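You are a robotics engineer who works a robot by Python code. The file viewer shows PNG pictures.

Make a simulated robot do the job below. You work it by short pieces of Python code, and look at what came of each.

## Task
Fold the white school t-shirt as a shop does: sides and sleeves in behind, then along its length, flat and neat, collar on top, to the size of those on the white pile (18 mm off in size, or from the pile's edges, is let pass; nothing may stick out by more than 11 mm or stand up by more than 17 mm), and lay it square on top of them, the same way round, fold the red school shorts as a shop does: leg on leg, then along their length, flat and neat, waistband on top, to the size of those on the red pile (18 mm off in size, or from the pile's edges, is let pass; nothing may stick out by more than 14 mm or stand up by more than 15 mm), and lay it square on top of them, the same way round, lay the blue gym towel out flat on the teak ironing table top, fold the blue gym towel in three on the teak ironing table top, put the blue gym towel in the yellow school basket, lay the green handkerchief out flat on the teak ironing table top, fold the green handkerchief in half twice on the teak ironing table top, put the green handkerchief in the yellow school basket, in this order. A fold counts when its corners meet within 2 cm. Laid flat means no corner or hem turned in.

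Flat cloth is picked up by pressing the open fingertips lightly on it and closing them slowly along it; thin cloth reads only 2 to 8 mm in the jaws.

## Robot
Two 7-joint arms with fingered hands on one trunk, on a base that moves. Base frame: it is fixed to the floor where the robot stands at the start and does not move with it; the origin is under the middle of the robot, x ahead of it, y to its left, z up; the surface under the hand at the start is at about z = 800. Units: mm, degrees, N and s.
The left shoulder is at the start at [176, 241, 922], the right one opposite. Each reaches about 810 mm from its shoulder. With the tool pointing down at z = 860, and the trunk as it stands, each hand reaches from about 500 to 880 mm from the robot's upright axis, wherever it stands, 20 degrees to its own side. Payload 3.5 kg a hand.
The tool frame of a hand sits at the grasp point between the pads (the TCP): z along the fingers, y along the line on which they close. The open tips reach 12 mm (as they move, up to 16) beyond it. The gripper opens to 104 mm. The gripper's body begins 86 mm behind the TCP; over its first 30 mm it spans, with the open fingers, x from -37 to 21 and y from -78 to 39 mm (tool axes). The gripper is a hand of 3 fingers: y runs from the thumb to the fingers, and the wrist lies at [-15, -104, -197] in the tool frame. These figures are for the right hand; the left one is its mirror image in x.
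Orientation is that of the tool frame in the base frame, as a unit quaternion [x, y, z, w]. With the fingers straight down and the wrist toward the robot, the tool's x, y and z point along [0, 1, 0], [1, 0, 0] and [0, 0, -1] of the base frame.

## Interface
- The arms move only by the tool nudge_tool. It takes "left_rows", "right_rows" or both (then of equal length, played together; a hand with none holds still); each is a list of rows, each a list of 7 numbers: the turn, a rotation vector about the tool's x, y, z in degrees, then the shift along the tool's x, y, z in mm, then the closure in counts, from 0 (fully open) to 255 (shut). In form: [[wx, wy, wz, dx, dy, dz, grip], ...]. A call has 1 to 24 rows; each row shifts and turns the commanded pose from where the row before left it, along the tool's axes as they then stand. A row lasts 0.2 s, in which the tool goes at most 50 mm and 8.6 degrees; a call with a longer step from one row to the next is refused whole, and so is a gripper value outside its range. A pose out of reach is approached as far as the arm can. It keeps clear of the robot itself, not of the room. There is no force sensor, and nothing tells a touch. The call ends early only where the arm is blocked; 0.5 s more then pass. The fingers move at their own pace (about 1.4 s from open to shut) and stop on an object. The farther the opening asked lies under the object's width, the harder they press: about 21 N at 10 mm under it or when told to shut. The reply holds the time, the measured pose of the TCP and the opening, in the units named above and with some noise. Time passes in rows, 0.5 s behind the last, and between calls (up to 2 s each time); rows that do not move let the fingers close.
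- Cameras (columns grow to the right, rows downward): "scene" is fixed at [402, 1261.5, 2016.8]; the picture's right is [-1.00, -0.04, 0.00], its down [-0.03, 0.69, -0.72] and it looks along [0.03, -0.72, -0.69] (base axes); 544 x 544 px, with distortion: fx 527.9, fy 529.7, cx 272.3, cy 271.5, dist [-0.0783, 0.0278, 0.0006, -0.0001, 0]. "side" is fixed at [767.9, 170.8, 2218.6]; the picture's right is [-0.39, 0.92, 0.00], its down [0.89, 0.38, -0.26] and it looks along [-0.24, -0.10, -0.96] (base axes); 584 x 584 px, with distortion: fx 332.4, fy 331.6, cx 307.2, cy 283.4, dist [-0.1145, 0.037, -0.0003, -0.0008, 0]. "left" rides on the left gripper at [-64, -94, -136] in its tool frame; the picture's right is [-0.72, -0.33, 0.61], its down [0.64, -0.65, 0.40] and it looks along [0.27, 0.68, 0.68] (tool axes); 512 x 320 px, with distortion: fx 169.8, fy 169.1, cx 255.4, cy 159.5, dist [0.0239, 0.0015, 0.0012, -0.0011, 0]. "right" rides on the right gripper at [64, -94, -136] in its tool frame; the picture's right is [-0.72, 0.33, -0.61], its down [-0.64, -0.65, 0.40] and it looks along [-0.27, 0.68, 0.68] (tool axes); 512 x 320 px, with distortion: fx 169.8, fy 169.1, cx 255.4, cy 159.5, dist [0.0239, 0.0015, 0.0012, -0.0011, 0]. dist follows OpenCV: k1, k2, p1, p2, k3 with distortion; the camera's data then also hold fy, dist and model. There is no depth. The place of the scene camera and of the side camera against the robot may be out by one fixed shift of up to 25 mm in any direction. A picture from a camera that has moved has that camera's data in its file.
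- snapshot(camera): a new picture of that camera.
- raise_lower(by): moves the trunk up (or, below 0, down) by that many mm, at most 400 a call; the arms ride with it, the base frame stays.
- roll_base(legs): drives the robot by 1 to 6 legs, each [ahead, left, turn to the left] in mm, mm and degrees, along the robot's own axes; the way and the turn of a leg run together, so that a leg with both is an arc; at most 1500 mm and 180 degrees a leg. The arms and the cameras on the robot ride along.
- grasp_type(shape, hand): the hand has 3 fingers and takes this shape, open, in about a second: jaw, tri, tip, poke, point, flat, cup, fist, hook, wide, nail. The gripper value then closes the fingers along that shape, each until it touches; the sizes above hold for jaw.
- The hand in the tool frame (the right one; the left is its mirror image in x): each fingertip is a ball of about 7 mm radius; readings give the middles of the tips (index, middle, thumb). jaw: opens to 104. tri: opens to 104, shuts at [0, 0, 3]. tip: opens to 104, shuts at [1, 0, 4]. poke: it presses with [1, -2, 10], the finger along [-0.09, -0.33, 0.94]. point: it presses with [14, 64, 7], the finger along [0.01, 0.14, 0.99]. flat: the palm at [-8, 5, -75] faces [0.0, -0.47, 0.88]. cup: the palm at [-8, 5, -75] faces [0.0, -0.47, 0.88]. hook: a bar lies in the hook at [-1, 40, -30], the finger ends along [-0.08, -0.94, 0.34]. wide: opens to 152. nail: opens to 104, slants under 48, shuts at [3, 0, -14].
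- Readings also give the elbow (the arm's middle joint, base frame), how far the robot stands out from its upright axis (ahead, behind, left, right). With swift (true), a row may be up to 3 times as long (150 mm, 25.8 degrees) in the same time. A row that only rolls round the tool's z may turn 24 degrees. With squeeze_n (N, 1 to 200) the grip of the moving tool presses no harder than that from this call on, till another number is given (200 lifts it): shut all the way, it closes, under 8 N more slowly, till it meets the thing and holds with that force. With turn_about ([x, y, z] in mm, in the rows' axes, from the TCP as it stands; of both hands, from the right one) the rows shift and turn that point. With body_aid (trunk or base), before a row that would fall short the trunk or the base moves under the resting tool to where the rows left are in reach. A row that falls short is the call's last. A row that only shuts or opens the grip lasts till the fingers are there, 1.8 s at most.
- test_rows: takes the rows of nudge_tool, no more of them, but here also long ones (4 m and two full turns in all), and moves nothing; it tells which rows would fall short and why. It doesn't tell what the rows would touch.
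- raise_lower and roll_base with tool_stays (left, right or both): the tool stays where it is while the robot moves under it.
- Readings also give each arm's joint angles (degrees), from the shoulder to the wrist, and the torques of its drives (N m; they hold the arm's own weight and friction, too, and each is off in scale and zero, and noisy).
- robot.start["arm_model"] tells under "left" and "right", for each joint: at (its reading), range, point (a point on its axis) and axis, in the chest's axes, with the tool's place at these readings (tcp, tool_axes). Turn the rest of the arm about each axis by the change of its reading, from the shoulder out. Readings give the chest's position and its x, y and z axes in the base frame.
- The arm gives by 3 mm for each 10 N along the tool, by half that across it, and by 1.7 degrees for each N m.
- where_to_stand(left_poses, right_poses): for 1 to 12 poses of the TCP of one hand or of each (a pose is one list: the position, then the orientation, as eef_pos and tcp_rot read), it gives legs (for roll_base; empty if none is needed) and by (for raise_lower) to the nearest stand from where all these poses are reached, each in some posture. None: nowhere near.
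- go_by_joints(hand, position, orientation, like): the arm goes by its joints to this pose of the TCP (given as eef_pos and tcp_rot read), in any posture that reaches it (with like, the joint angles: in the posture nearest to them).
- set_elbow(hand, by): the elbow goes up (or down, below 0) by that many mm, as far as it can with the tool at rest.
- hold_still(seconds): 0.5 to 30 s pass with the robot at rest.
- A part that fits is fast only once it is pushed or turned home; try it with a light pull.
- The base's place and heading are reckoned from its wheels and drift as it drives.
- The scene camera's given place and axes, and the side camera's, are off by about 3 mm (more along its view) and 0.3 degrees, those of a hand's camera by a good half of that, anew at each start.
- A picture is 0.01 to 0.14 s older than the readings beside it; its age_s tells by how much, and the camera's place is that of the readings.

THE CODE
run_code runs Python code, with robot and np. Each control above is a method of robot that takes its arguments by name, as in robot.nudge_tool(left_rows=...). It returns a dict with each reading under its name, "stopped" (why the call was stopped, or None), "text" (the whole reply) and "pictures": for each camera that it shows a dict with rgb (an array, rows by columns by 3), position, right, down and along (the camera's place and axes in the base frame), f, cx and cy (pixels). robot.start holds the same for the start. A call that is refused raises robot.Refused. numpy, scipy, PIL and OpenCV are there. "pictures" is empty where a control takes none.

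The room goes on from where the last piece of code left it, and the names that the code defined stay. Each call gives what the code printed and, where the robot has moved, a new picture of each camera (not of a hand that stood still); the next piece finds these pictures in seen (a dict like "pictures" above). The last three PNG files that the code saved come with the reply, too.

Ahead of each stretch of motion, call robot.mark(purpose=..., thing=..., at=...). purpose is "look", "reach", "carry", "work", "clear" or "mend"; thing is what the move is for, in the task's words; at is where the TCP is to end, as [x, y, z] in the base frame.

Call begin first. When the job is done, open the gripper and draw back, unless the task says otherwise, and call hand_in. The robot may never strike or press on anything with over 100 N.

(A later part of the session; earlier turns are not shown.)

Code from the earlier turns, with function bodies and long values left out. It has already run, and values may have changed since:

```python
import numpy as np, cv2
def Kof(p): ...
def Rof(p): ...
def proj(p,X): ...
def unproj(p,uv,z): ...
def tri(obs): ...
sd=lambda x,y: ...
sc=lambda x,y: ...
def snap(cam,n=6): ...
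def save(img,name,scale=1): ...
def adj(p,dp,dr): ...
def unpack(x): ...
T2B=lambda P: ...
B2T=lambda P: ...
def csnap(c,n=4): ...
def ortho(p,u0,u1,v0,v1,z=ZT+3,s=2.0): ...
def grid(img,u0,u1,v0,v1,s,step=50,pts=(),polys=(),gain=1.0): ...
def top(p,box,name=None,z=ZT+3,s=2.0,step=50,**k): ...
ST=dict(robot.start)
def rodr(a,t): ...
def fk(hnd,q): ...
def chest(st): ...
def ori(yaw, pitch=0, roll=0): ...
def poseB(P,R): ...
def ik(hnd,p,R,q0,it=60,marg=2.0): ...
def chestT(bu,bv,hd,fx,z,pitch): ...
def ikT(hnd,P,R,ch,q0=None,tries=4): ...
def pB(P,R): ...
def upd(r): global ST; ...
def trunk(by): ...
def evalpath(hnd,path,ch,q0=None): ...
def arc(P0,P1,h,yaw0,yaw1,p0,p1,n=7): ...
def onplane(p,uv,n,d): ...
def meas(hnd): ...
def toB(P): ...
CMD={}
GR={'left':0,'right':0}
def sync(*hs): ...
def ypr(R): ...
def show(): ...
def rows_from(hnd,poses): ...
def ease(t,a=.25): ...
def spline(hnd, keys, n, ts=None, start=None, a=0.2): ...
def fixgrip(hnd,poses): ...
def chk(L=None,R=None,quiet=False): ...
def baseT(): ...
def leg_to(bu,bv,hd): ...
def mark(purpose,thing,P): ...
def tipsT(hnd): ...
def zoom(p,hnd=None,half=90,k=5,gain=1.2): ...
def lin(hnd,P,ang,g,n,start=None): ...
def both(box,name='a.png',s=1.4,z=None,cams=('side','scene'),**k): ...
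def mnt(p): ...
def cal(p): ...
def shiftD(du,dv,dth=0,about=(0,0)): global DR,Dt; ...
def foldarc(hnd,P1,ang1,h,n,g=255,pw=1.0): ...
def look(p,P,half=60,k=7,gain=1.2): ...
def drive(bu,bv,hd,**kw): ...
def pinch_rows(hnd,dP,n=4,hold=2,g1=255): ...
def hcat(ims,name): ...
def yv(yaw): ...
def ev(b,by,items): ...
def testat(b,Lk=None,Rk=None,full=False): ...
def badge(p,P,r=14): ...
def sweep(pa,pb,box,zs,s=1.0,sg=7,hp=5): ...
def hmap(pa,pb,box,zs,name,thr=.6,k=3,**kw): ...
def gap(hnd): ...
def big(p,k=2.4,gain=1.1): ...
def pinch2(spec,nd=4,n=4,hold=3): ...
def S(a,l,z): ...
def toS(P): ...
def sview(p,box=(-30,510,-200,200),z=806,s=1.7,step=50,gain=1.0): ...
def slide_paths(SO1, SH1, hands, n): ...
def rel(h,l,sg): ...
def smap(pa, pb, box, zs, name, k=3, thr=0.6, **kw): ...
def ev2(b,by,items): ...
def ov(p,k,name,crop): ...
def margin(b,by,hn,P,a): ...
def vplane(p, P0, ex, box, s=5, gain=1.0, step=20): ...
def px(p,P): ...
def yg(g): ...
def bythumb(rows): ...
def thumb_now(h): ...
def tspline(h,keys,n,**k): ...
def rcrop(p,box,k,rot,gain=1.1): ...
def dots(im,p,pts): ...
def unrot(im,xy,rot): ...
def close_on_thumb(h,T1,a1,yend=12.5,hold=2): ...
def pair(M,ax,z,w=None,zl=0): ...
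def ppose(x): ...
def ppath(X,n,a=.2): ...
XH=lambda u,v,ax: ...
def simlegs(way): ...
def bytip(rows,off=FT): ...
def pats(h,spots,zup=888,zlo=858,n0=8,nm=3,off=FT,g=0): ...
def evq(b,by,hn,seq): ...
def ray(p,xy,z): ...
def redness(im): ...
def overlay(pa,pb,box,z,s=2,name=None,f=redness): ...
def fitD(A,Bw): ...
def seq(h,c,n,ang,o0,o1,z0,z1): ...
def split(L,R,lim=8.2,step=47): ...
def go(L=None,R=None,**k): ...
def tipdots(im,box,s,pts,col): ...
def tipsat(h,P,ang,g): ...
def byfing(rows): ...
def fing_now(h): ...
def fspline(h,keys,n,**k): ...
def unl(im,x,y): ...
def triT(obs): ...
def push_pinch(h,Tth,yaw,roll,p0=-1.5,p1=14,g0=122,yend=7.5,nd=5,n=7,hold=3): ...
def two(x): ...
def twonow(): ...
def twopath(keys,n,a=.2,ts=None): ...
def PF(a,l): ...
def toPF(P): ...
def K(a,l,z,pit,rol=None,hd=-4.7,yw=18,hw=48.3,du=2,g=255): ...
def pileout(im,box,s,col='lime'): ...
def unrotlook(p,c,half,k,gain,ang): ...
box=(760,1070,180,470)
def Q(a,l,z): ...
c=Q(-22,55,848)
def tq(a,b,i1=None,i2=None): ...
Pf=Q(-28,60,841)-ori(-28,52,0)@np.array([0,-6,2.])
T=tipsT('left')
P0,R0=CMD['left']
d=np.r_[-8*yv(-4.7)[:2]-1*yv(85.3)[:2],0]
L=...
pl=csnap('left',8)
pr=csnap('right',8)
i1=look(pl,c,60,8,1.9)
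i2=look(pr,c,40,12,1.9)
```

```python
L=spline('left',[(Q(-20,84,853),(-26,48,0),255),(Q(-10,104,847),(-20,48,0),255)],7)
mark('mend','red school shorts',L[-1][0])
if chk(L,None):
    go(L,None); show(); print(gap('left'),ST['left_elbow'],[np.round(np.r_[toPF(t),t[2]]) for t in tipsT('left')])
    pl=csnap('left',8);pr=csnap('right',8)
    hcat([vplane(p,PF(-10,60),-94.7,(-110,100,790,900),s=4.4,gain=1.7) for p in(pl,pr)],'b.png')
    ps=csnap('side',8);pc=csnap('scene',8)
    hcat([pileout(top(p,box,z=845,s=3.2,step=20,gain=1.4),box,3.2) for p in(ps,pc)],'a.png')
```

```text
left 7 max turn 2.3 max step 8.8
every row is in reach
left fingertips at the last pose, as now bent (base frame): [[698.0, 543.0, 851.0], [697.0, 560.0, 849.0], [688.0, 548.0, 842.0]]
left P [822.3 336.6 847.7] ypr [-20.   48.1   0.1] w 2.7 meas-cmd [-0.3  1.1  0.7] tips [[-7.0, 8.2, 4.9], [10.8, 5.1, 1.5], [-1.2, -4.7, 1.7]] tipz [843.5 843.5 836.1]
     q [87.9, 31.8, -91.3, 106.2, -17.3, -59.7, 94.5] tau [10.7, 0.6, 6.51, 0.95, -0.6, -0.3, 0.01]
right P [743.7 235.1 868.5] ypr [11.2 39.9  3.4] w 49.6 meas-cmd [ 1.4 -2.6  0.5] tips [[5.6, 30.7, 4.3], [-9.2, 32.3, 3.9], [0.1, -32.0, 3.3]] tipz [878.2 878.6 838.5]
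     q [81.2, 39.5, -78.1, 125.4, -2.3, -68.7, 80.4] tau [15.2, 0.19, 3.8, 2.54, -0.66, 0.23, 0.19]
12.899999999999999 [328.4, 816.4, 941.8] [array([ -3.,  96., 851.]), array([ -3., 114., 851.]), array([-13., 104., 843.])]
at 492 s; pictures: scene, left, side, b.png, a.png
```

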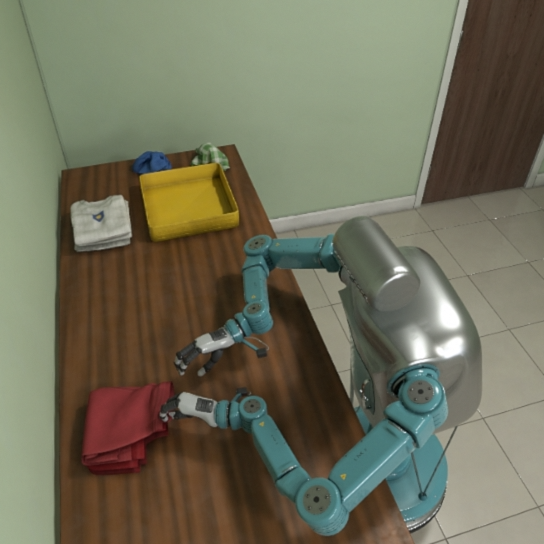

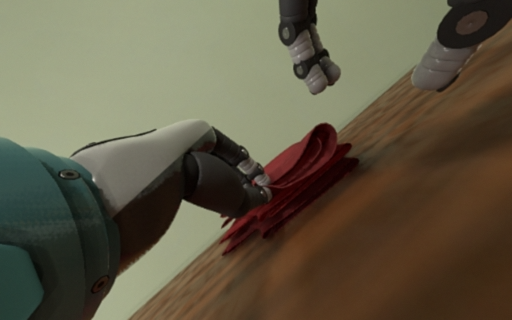

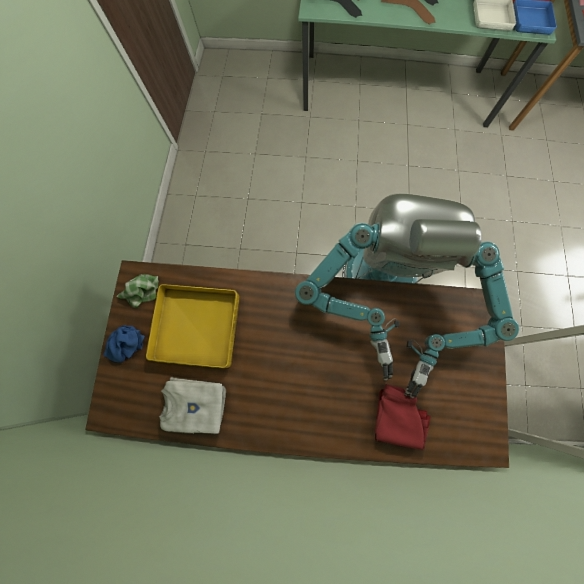

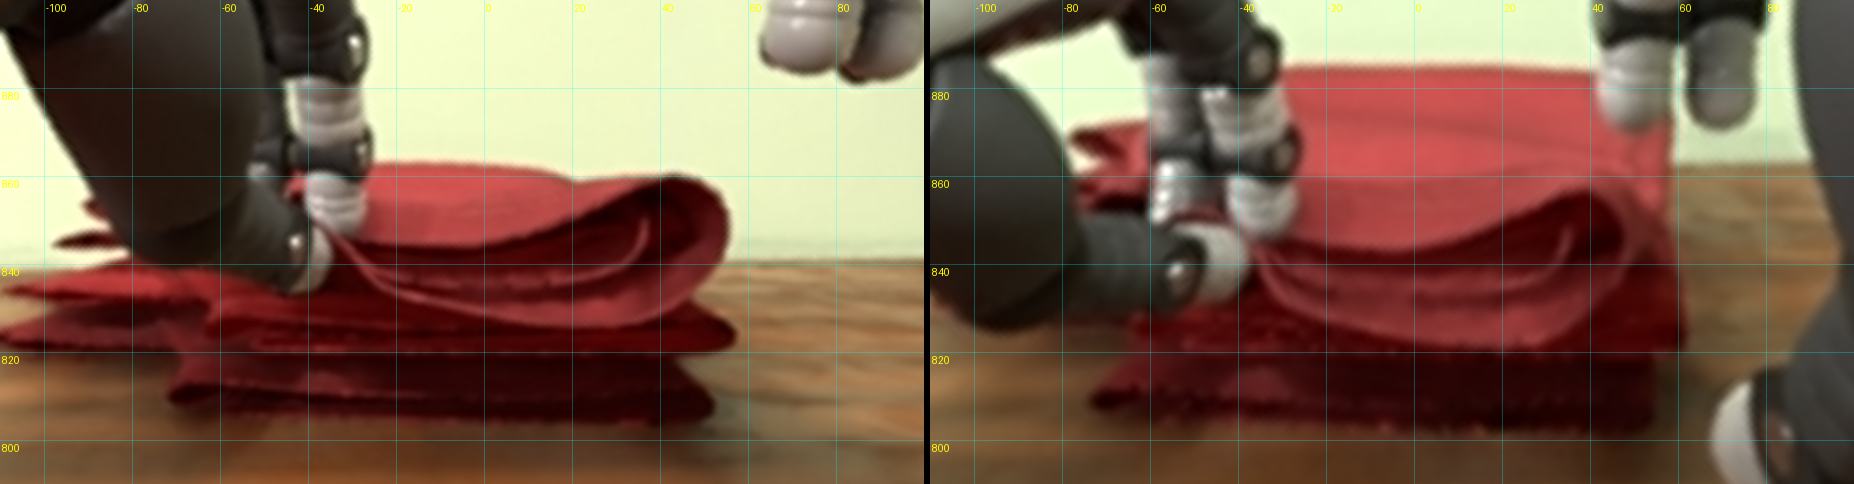

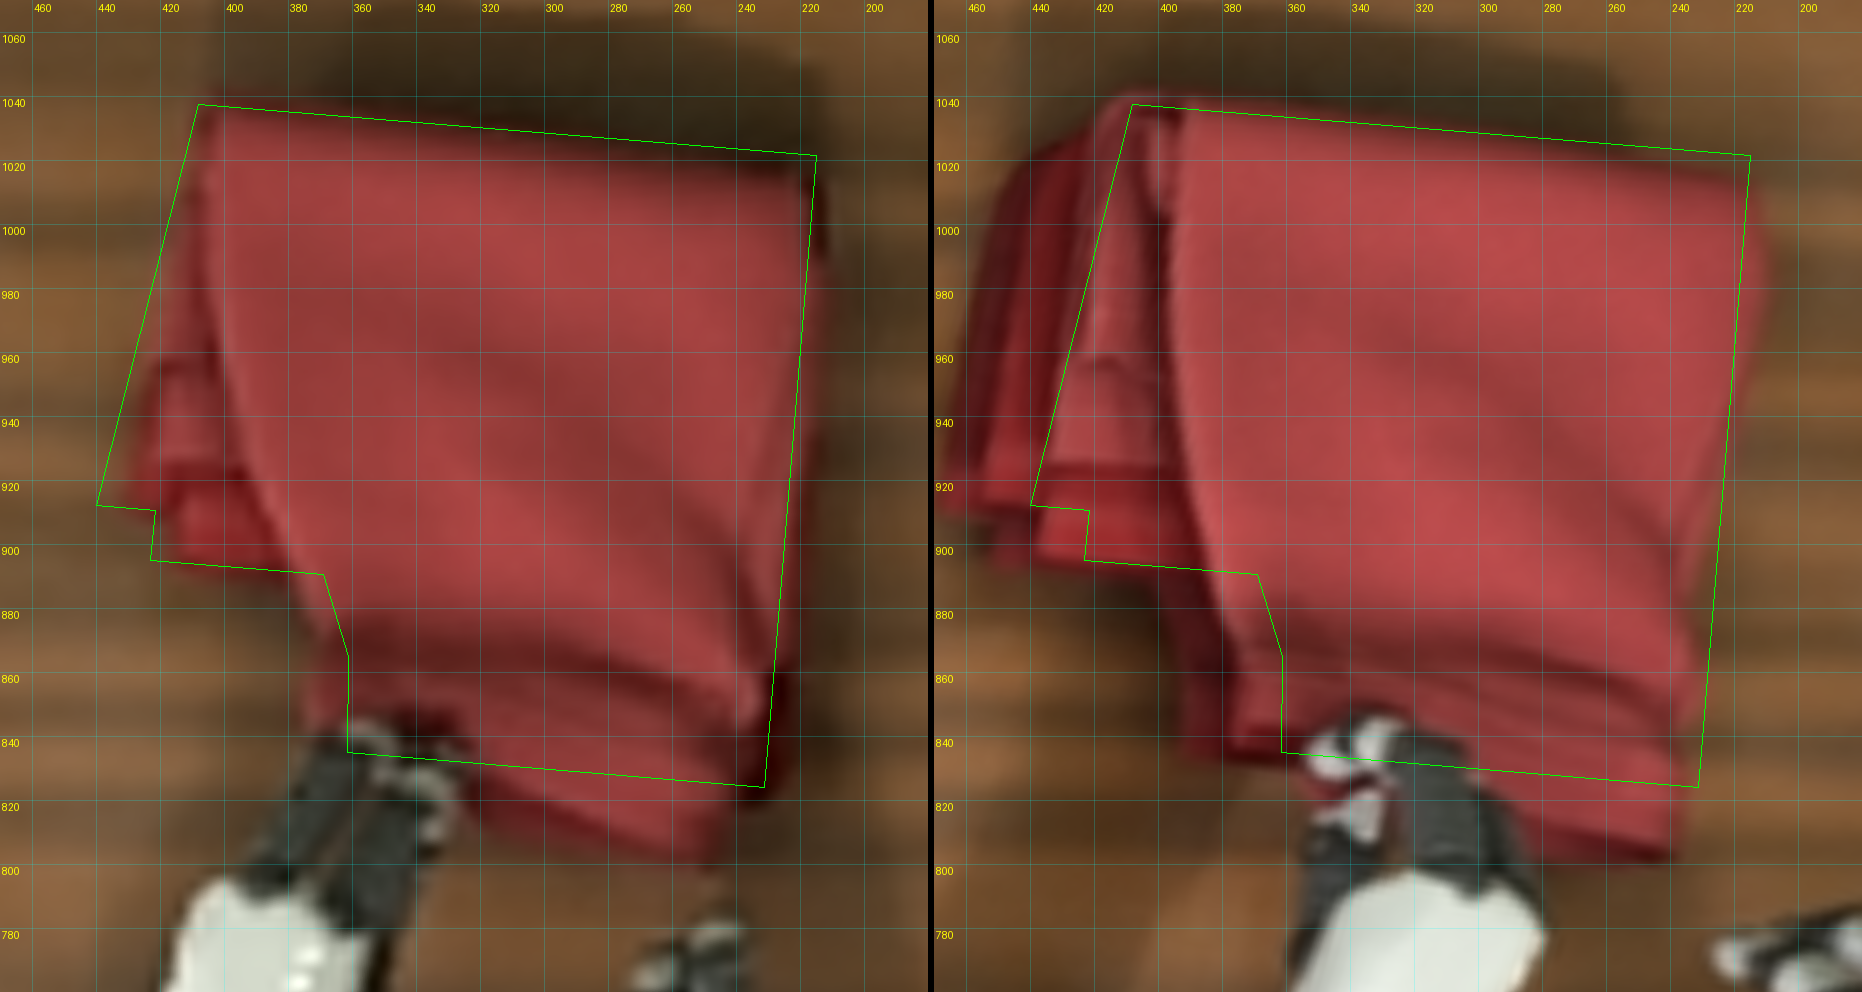

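```python
mark('mend','red school shorts',Q(-6,20,856))
upd(robot.set_elbow(hand='right',by=55)); sync('right'); print(ST['right_elbow'])
R=tspline('right',[(Q(-55,10,818),(16,44,0),95),(Q(-30,17,813),(16,45,0),88),(Q(-13,21,813),(16,45,0),85)],9)
R+=bythumb([(Q(-13,21,z),ori(16,45,0),g) for z,g in((823,105),(833,140),(841,175),(846,205),(849,235))])
Pf=Q(-12,21,851)-ori(16,45,0)@np.array([0,-7,2.]); R+=[(Pf,ori(16,45,0),255)]*3
if chk(None,R):
    go(None,R); show(); print(gap('right'),ST['right_elbow'],[np.round(np.r_[toPF(t),t[2]]) for t in tipsT('right')])
    pl=csnap('left',8);pr=csnap('right',8)
    hcat([vplane(p,PF(-10,60),-94.7,(-110,100,790,900),s=4.4,gain=1.7) for p in(pl,pr)],'b.png')
    ps=csnap('side',8);pc=csnap('scene',8)
    hcat([pileout(top(p,box,z=845,s=3.2,step=20,gain=1.4),box,3.2) for p in(ps,pc)],'a.png')
```

```text
[475.5, 42.8, 979.5]
right 17 max turn 2.0 max step 14.6
every row is in reach
right fingertips at the last pose, as now bent (base frame): [[725.0, 489.0, 876.0], [734.0, 475.0, 877.0], [689.0, 460.0, 833.0]]
left P [823.4 336.  845.7] ypr [-20.   48.1   0.1] w 2.7 meas-cmd [ 0.9  0.5 -1.3] tips [[-7.0, 8.2, 4.9], [10.8, 5.1, 1.5], [-1.2, -4.7, 1.7]] tipz [841.5 841.5 834.1]
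     q [87.8, 31.8, -91.3, 106.2, -17.4, -59.7, 94.5] tau [10.96, 0.69, 6.22, 1.27, -0.75, -0.15, 0.06]
right P [816.3 254.8 857.9] ypr [16.  44.5 -0.1] w 11.1 meas-cmd [-0.8  0.9  0.5] tips [[6.6, 8.2, 4.5], [-11.1, 9.5, 3.5], [0.9, -18.8, 2.5]] tipz [853.4 855.1 835.9]
     q [95.1, 33.8, -95.4, 106.6, -9.4, -53.2, 94.4] tau [18.63, -0.82, 4.27, 1.54, -0.55, -0.16, 0.19]
28.3 [486.3, 73.3, 971.7] [array([ -3.,  32., 860.]), array([  3.,  16., 862.]), array([-21.,  20., 843.])]
at 497 s; pictures: scene, right, side, b.png, a.png
```

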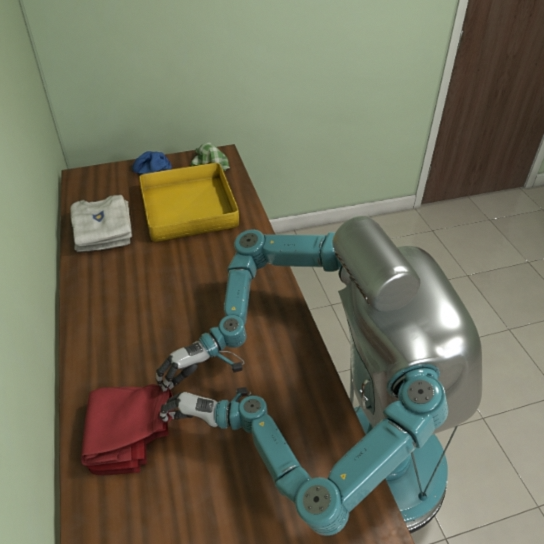

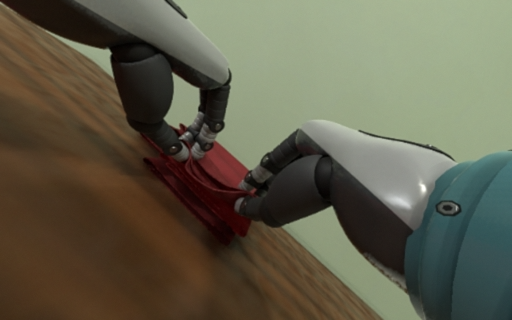

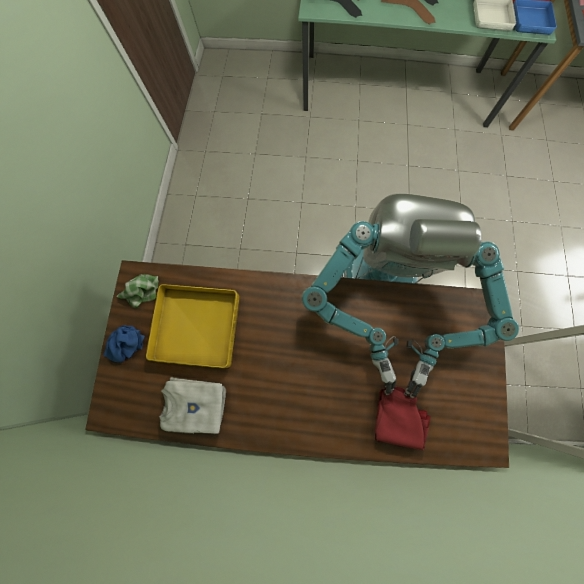

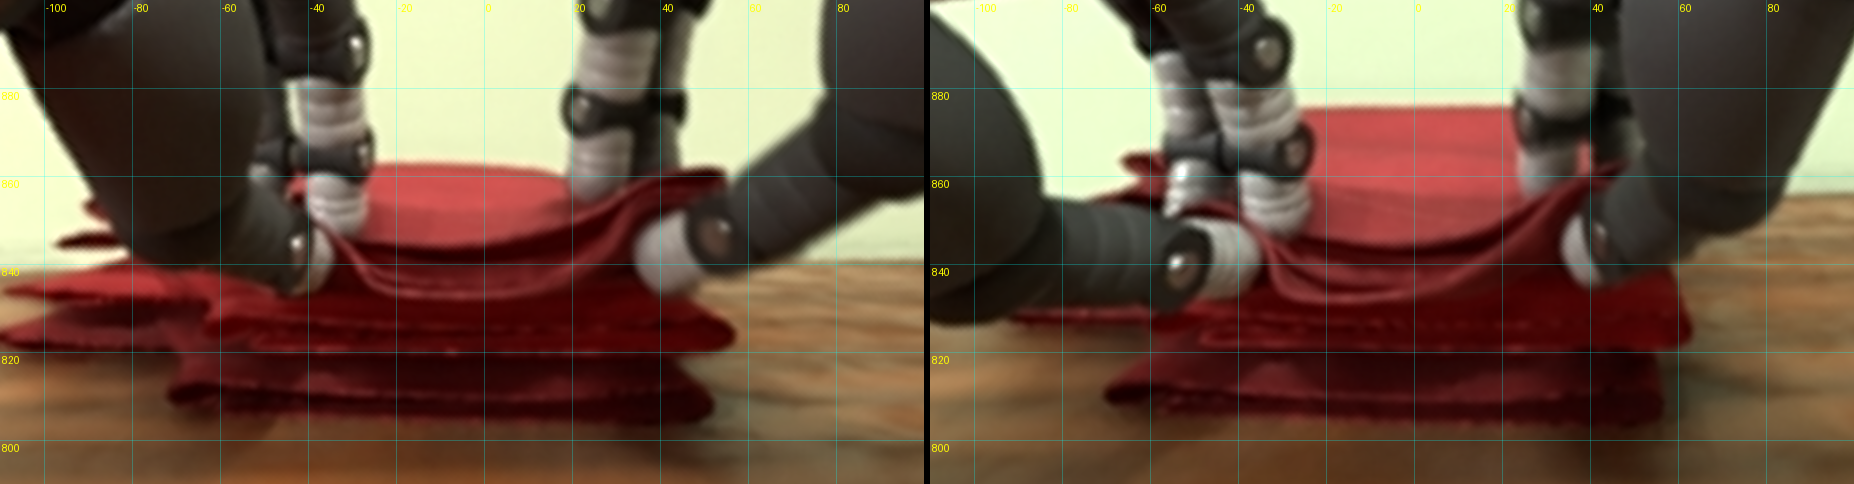

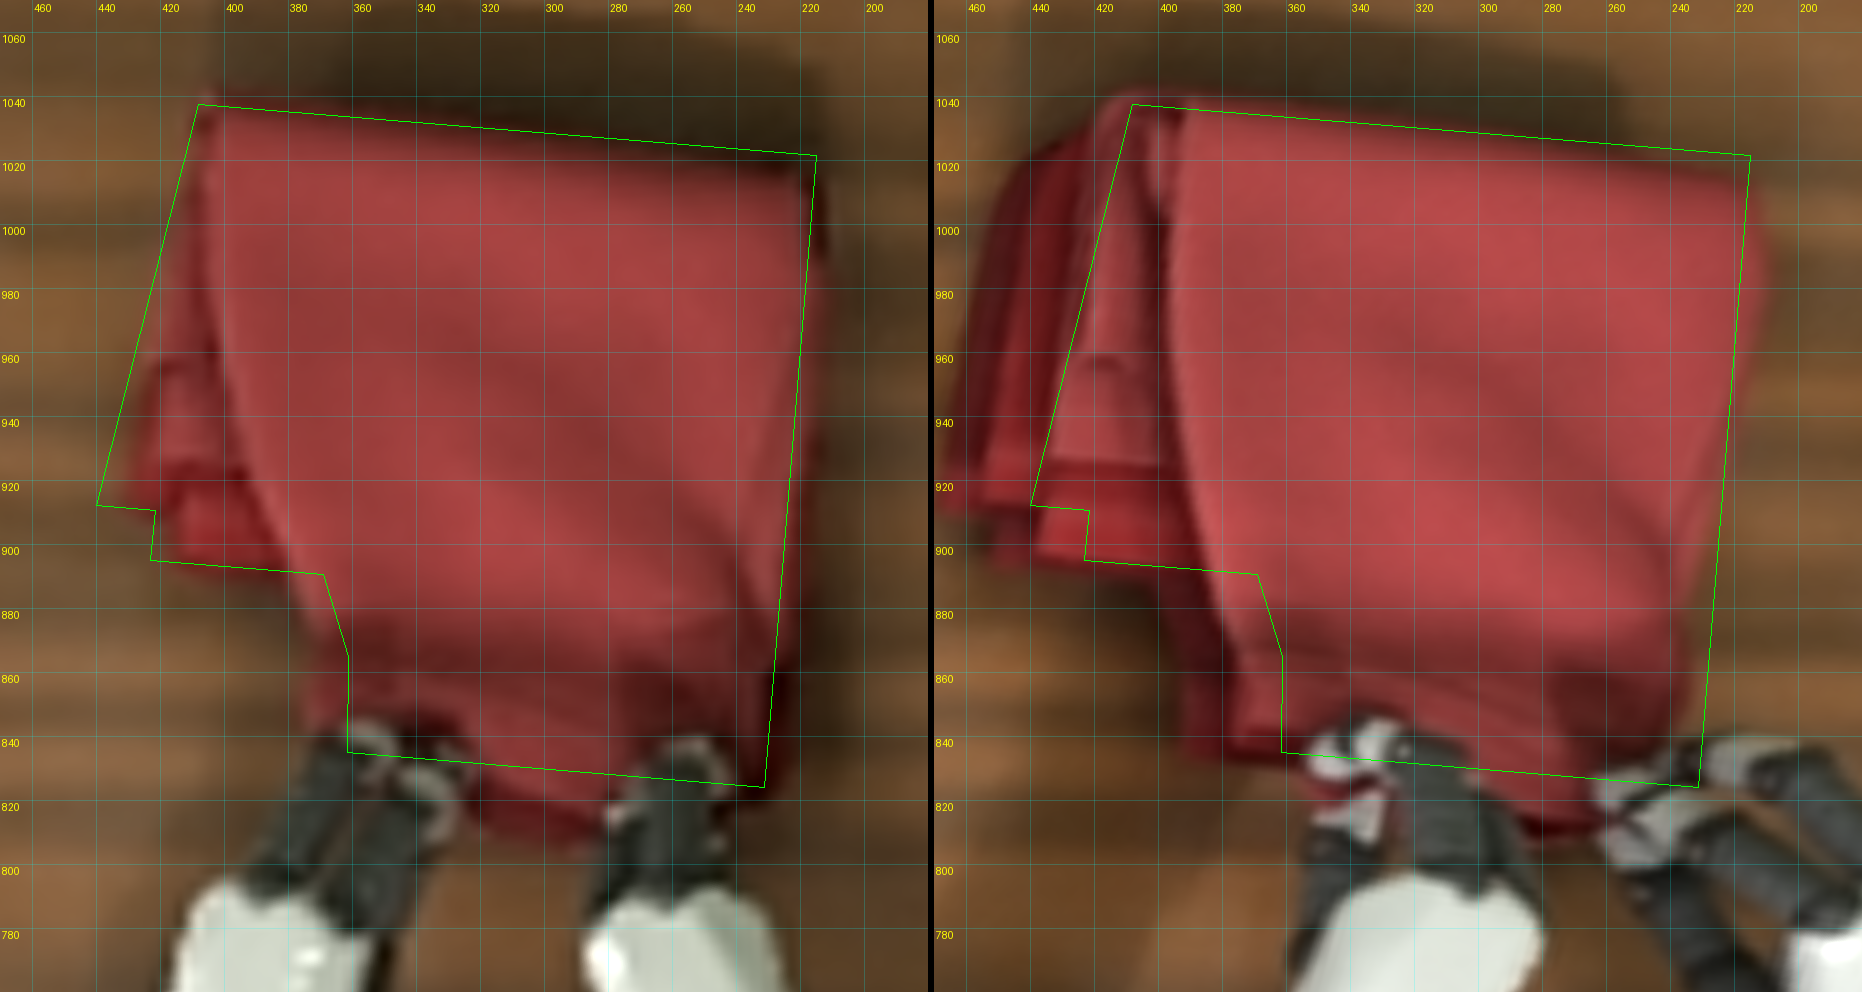

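```python
print(toPF(CMD['left'][0]),toPF(CMD['right'][0]))
L=spline('left',[(Q(-5,102,862),(-20,48,0),255),(Q(6,100,858),(-20,48,0),255),(Q(6,99,843),(-20,48,0),255)],8)
R=spline('right',[(Q(-2,21,870),(16,46,0),255),(Q(12,19,865),(16,47,0),255),(Q(12,18,850),(16,48,0),255)],8)
mark('mend','red school shorts',R[-1][0])
if chk(L,R):
    go(L,R); show(); print(gap('left'),gap('right'),ST['left_elbow'],ST['right_elbow'])
    pl=csnap('left',8);pr=csnap('right',8)
    hcat([vplane(p,PF(0,60),-94.7,(-110,100,790,900),s=4.4,gain=1.7) for p in(pl,pr)],'b.png')
    ps=csnap('side',8);pc=csnap('scene',8)
    hcat([pileout(top(p,box,z=845,s=3.2,step=20,gain=1.4),box,3.2) for p in(ps,pc)],'a.png')
```

```text
[-10. 104.] [-8.69270591 22.2497223 ]
left 8 max turn 0.0 max step 7.7
right 8 max turn 0.5 max step 8.2
every row is in reach
left fingertips at the last pose, as now bent (base frame): [[715.0, 540.0, 846.0], [713.0, 558.0, 845.0], [704.0, 546.0, 838.0]]
right fingertips at the last pose, as now bent (base frame): [[728.0, 479.0, 850.0], [738.0, 464.0, 848.0], [723.0, 467.0, 838.0]]
left P [837.  327.9 844.1] ypr [-20.1  48.3   0.1] w 2.6 meas-cmd [-1.1 -1.3  1.1] tips [[-6.8, 9.3, 4.5], [10.5, 4.2, 2.4], [-2.0, -4.1, 1.4]] tipz [841.  838.7 833.1]
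     q [88.1, 29.5, -91.3, 101.4, -17.6, -57.3, 95.3] tau [9.68, 1.32, 4.99, 0.66, 0.07, -0.17, -0.08]
right P [836.2 249.6 849.7] ypr [16.2 47.5  0.4] w 0.2 meas-cmd [-1.3  1.7 -0.3] tips [[4.8, 0.8, 4.1], [-13.8, -0.3, 4.4], [-0.1, -12.0, 3.6]] tipz [840.6 839.4 831.4]
     q [92.0, 33.1, -94.3, 101.1, -16.7, -48.9, 98.6] tau [17.0, 0.35, 3.82, 1.0, -0.3, -0.14, 0.12]
13.4 12.8 [339.7, 803.9, 941.7] [481.0, 75.3, 958.7]
at 499 s; pictures: scene, right, left, side, b.png, a.png
```

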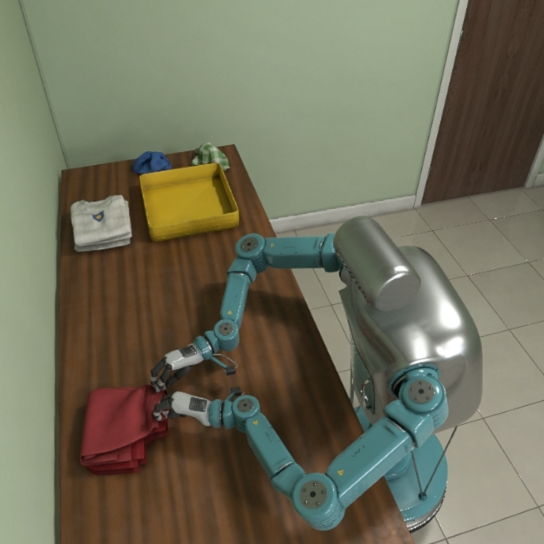

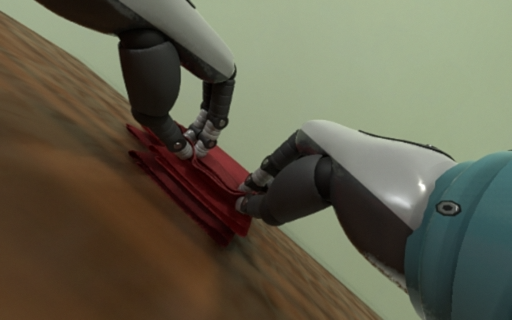

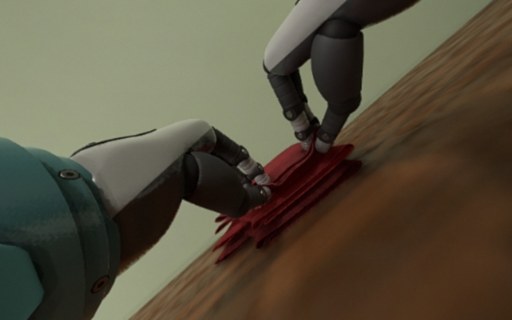

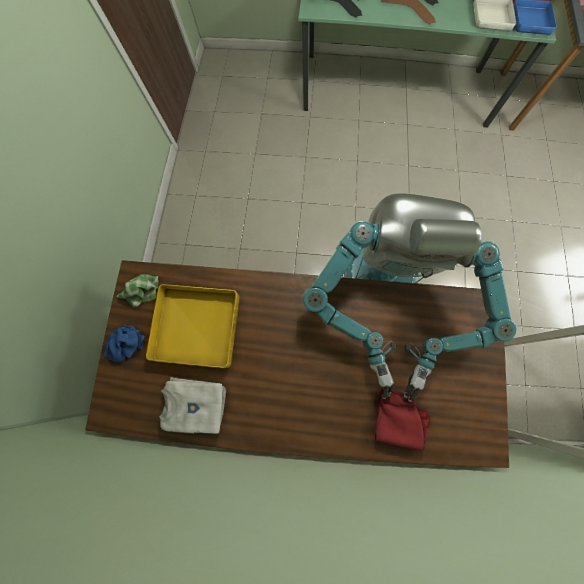

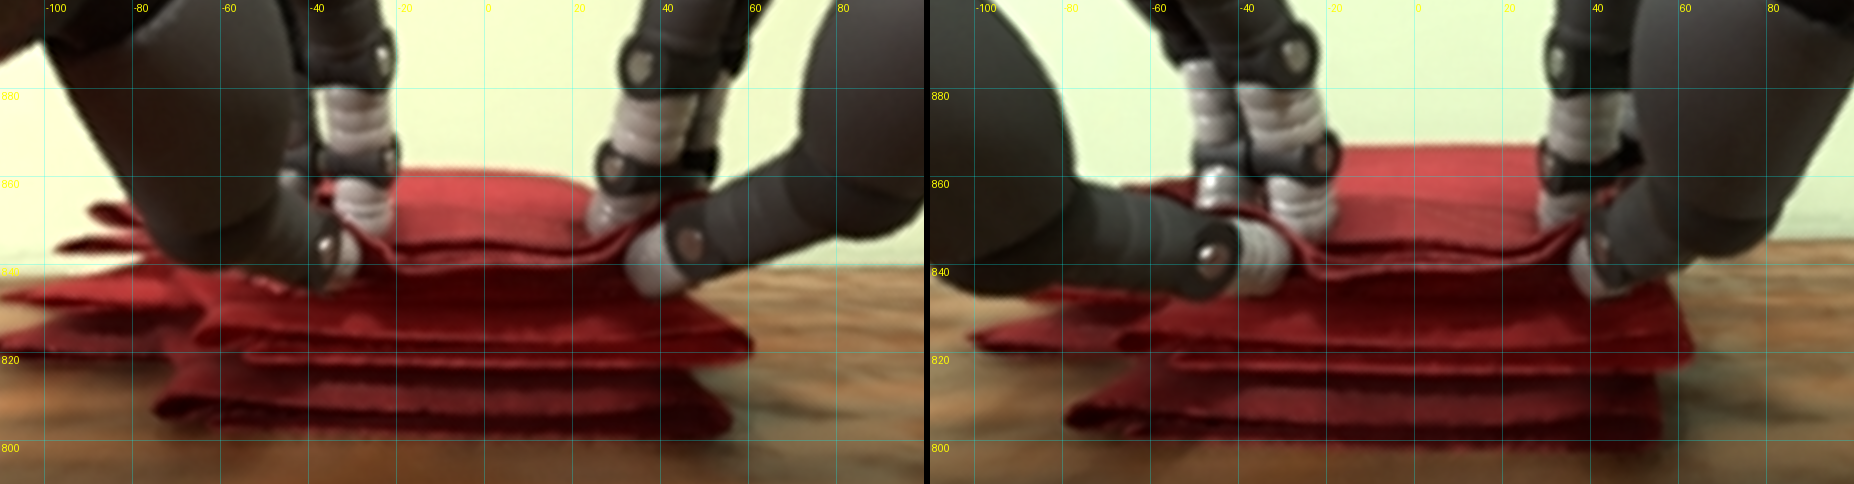

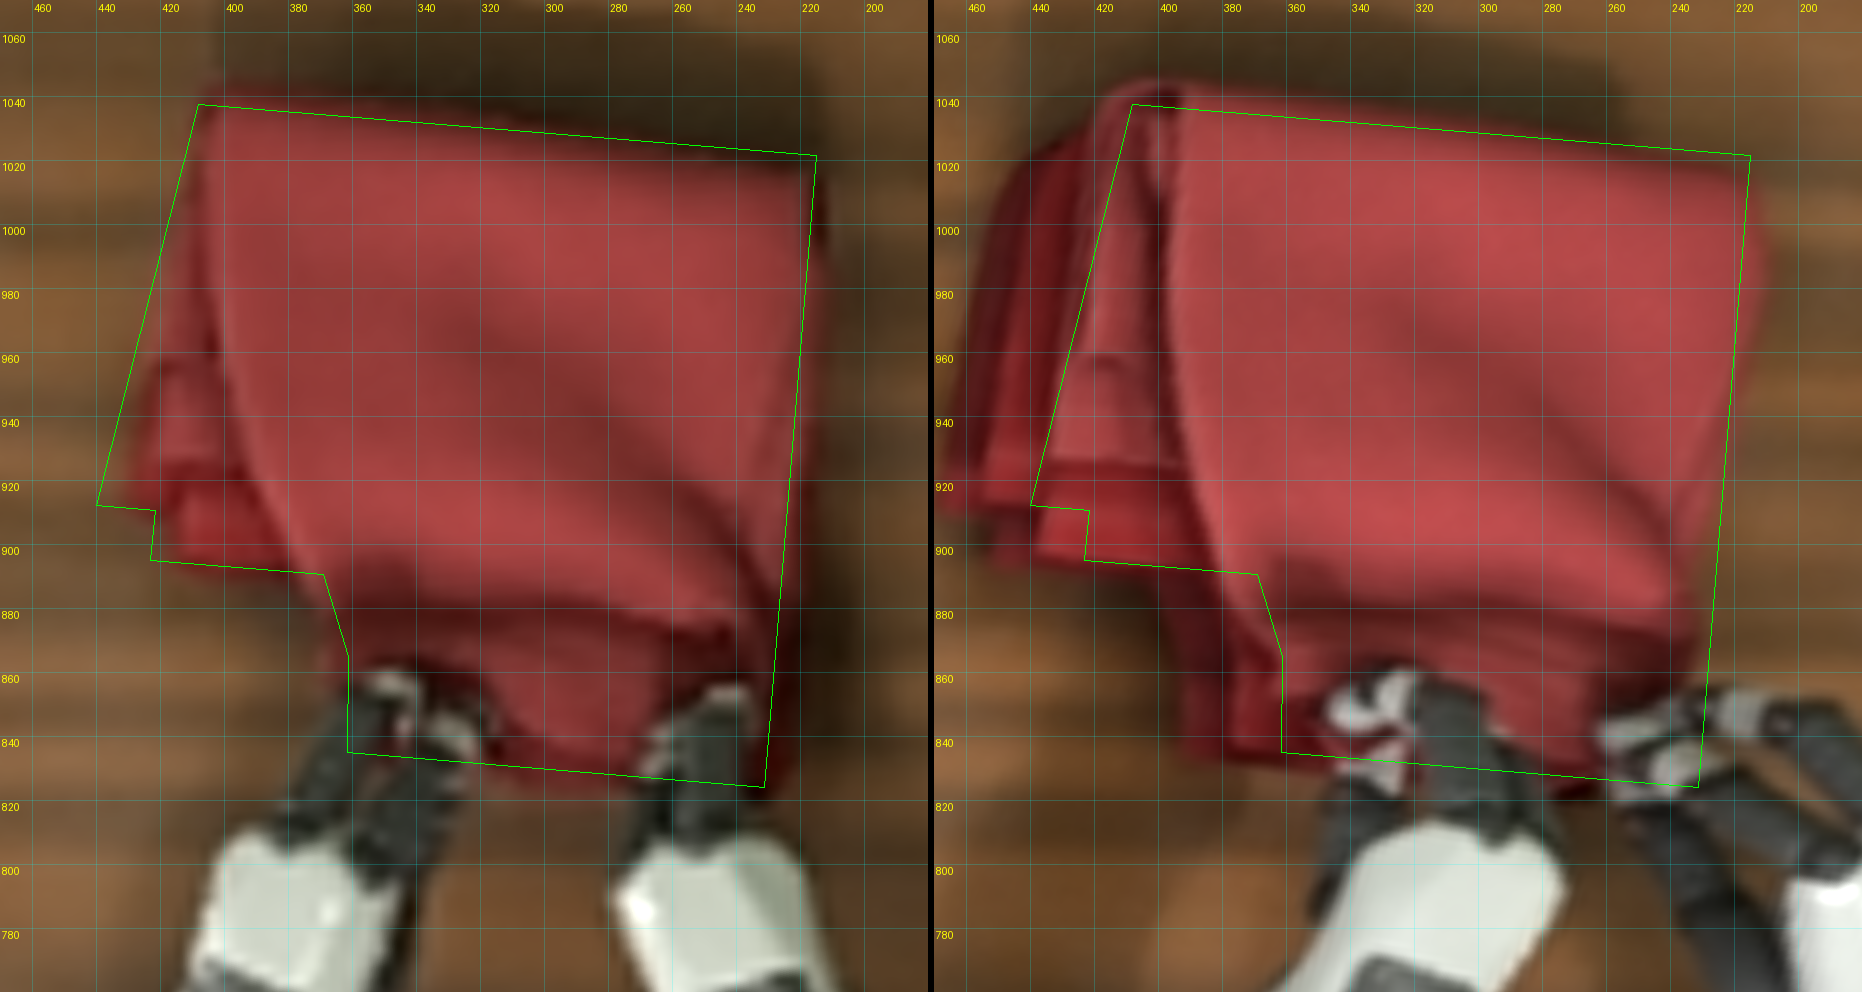

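```python
show()
print(GR)
import inspect
ps=csnap('side',6); pc=csnap('scene',6); pl=csnap('left',4); pr=csnap('right',4)
hcat([big(pl,2,1.3),big(pr,2,1.3)],'h.png')
```

```text
left P [837.  327.9 844.1] ypr [-20.1  48.3   0.1] w 2.6 meas-cmd [-1.1 -1.3  1.1] tips [[-6.8, 9.3, 4.5], [10.5, 4.2, 2.4], [-2.0, -4.1, 1.4]] tipz [841.  838.7 833.1]
     q [88.1, 29.5, -91.3, 101.4, -17.6, -57.3, 95.3] tau [9.68, 1.32, 4.99, 0.66, 0.07, -0.17, -0.08]
right P [836.2 249.6 849.7] ypr [16.2 47.5  0.4] w 0.2 meas-cmd [-1.3  1.7 -0.3] tips [[4.8, 0.8, 4.1], [-13.8, -0.3, 4.4], [-0.1, -12.0, 3.6]] tipz [840.6 839.4 831.4]
     q [92.0, 33.1, -94.3, 101.1, -16.7, -48.9, 98.6] tau [17.0, 0.35, 3.82, 1.0, -0.3, -0.14, 0.12]
{'left': 255, 'right': 255}
(picture shrunk)
at 499 s; pictures: h.png
```

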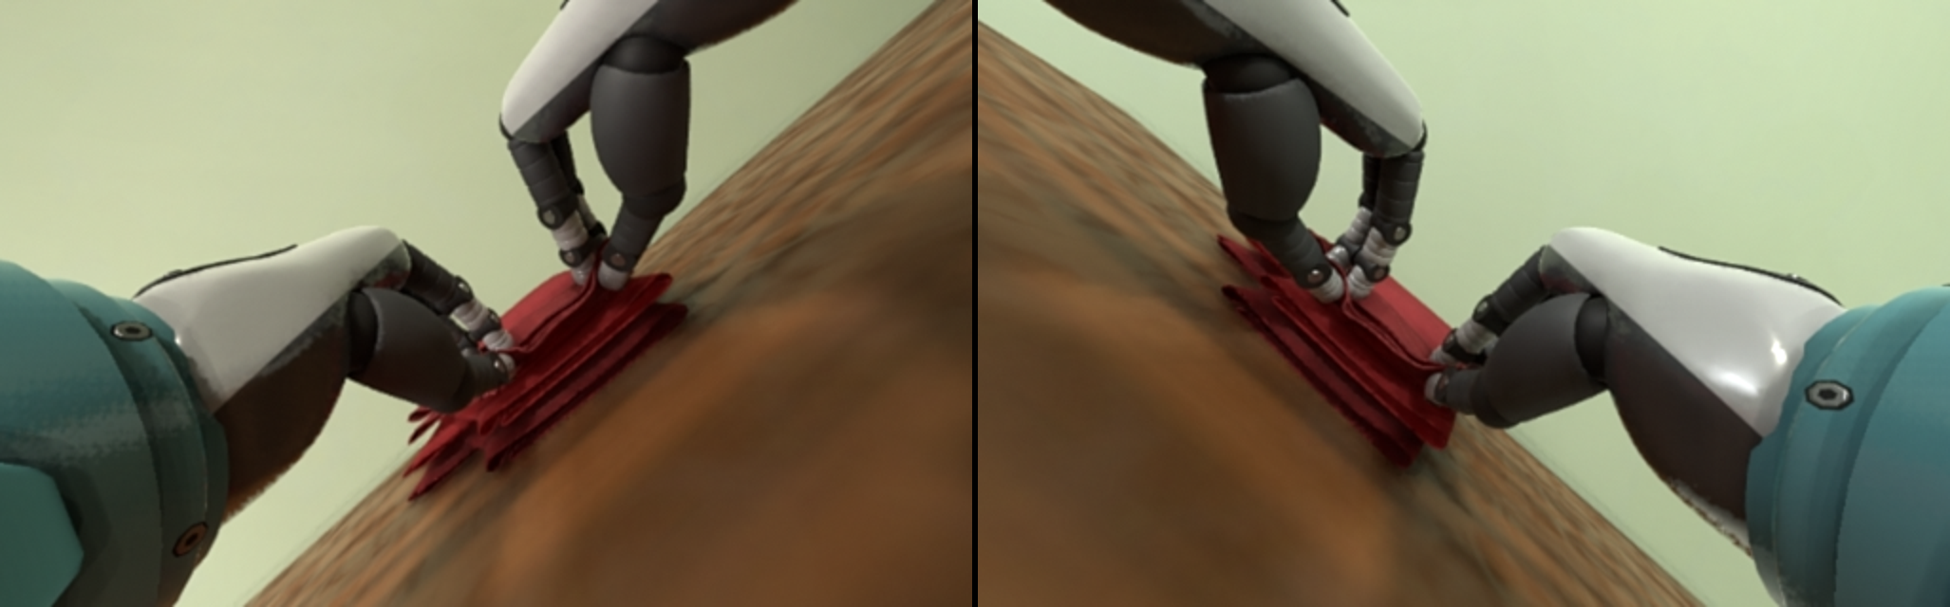

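```python
a=look(pl,Q(6,99,838),45,10,1.8); b=look(pr,Q(12,18,842),45,10,1.8)
hcat([a,b],'h1.png')
a=look(pr,Q(6,99,838),45,10,1.8); b=look(pl,Q(12,18,842),45,10,1.8)
hcat([a,b],'h2.png')
box=(760,1070,180,470)
i1=top(ps,box,z=845,s=3,gain=1.5); i2=top(pc,box,z=845,s=3,gain=1.5)
pileout(i1,box,3); pileout(i2,box,3)
hcat([i1,i2],'h3.png')
```

```text
at 499 s; pictures: h1.png, h2.png, h3.png
```

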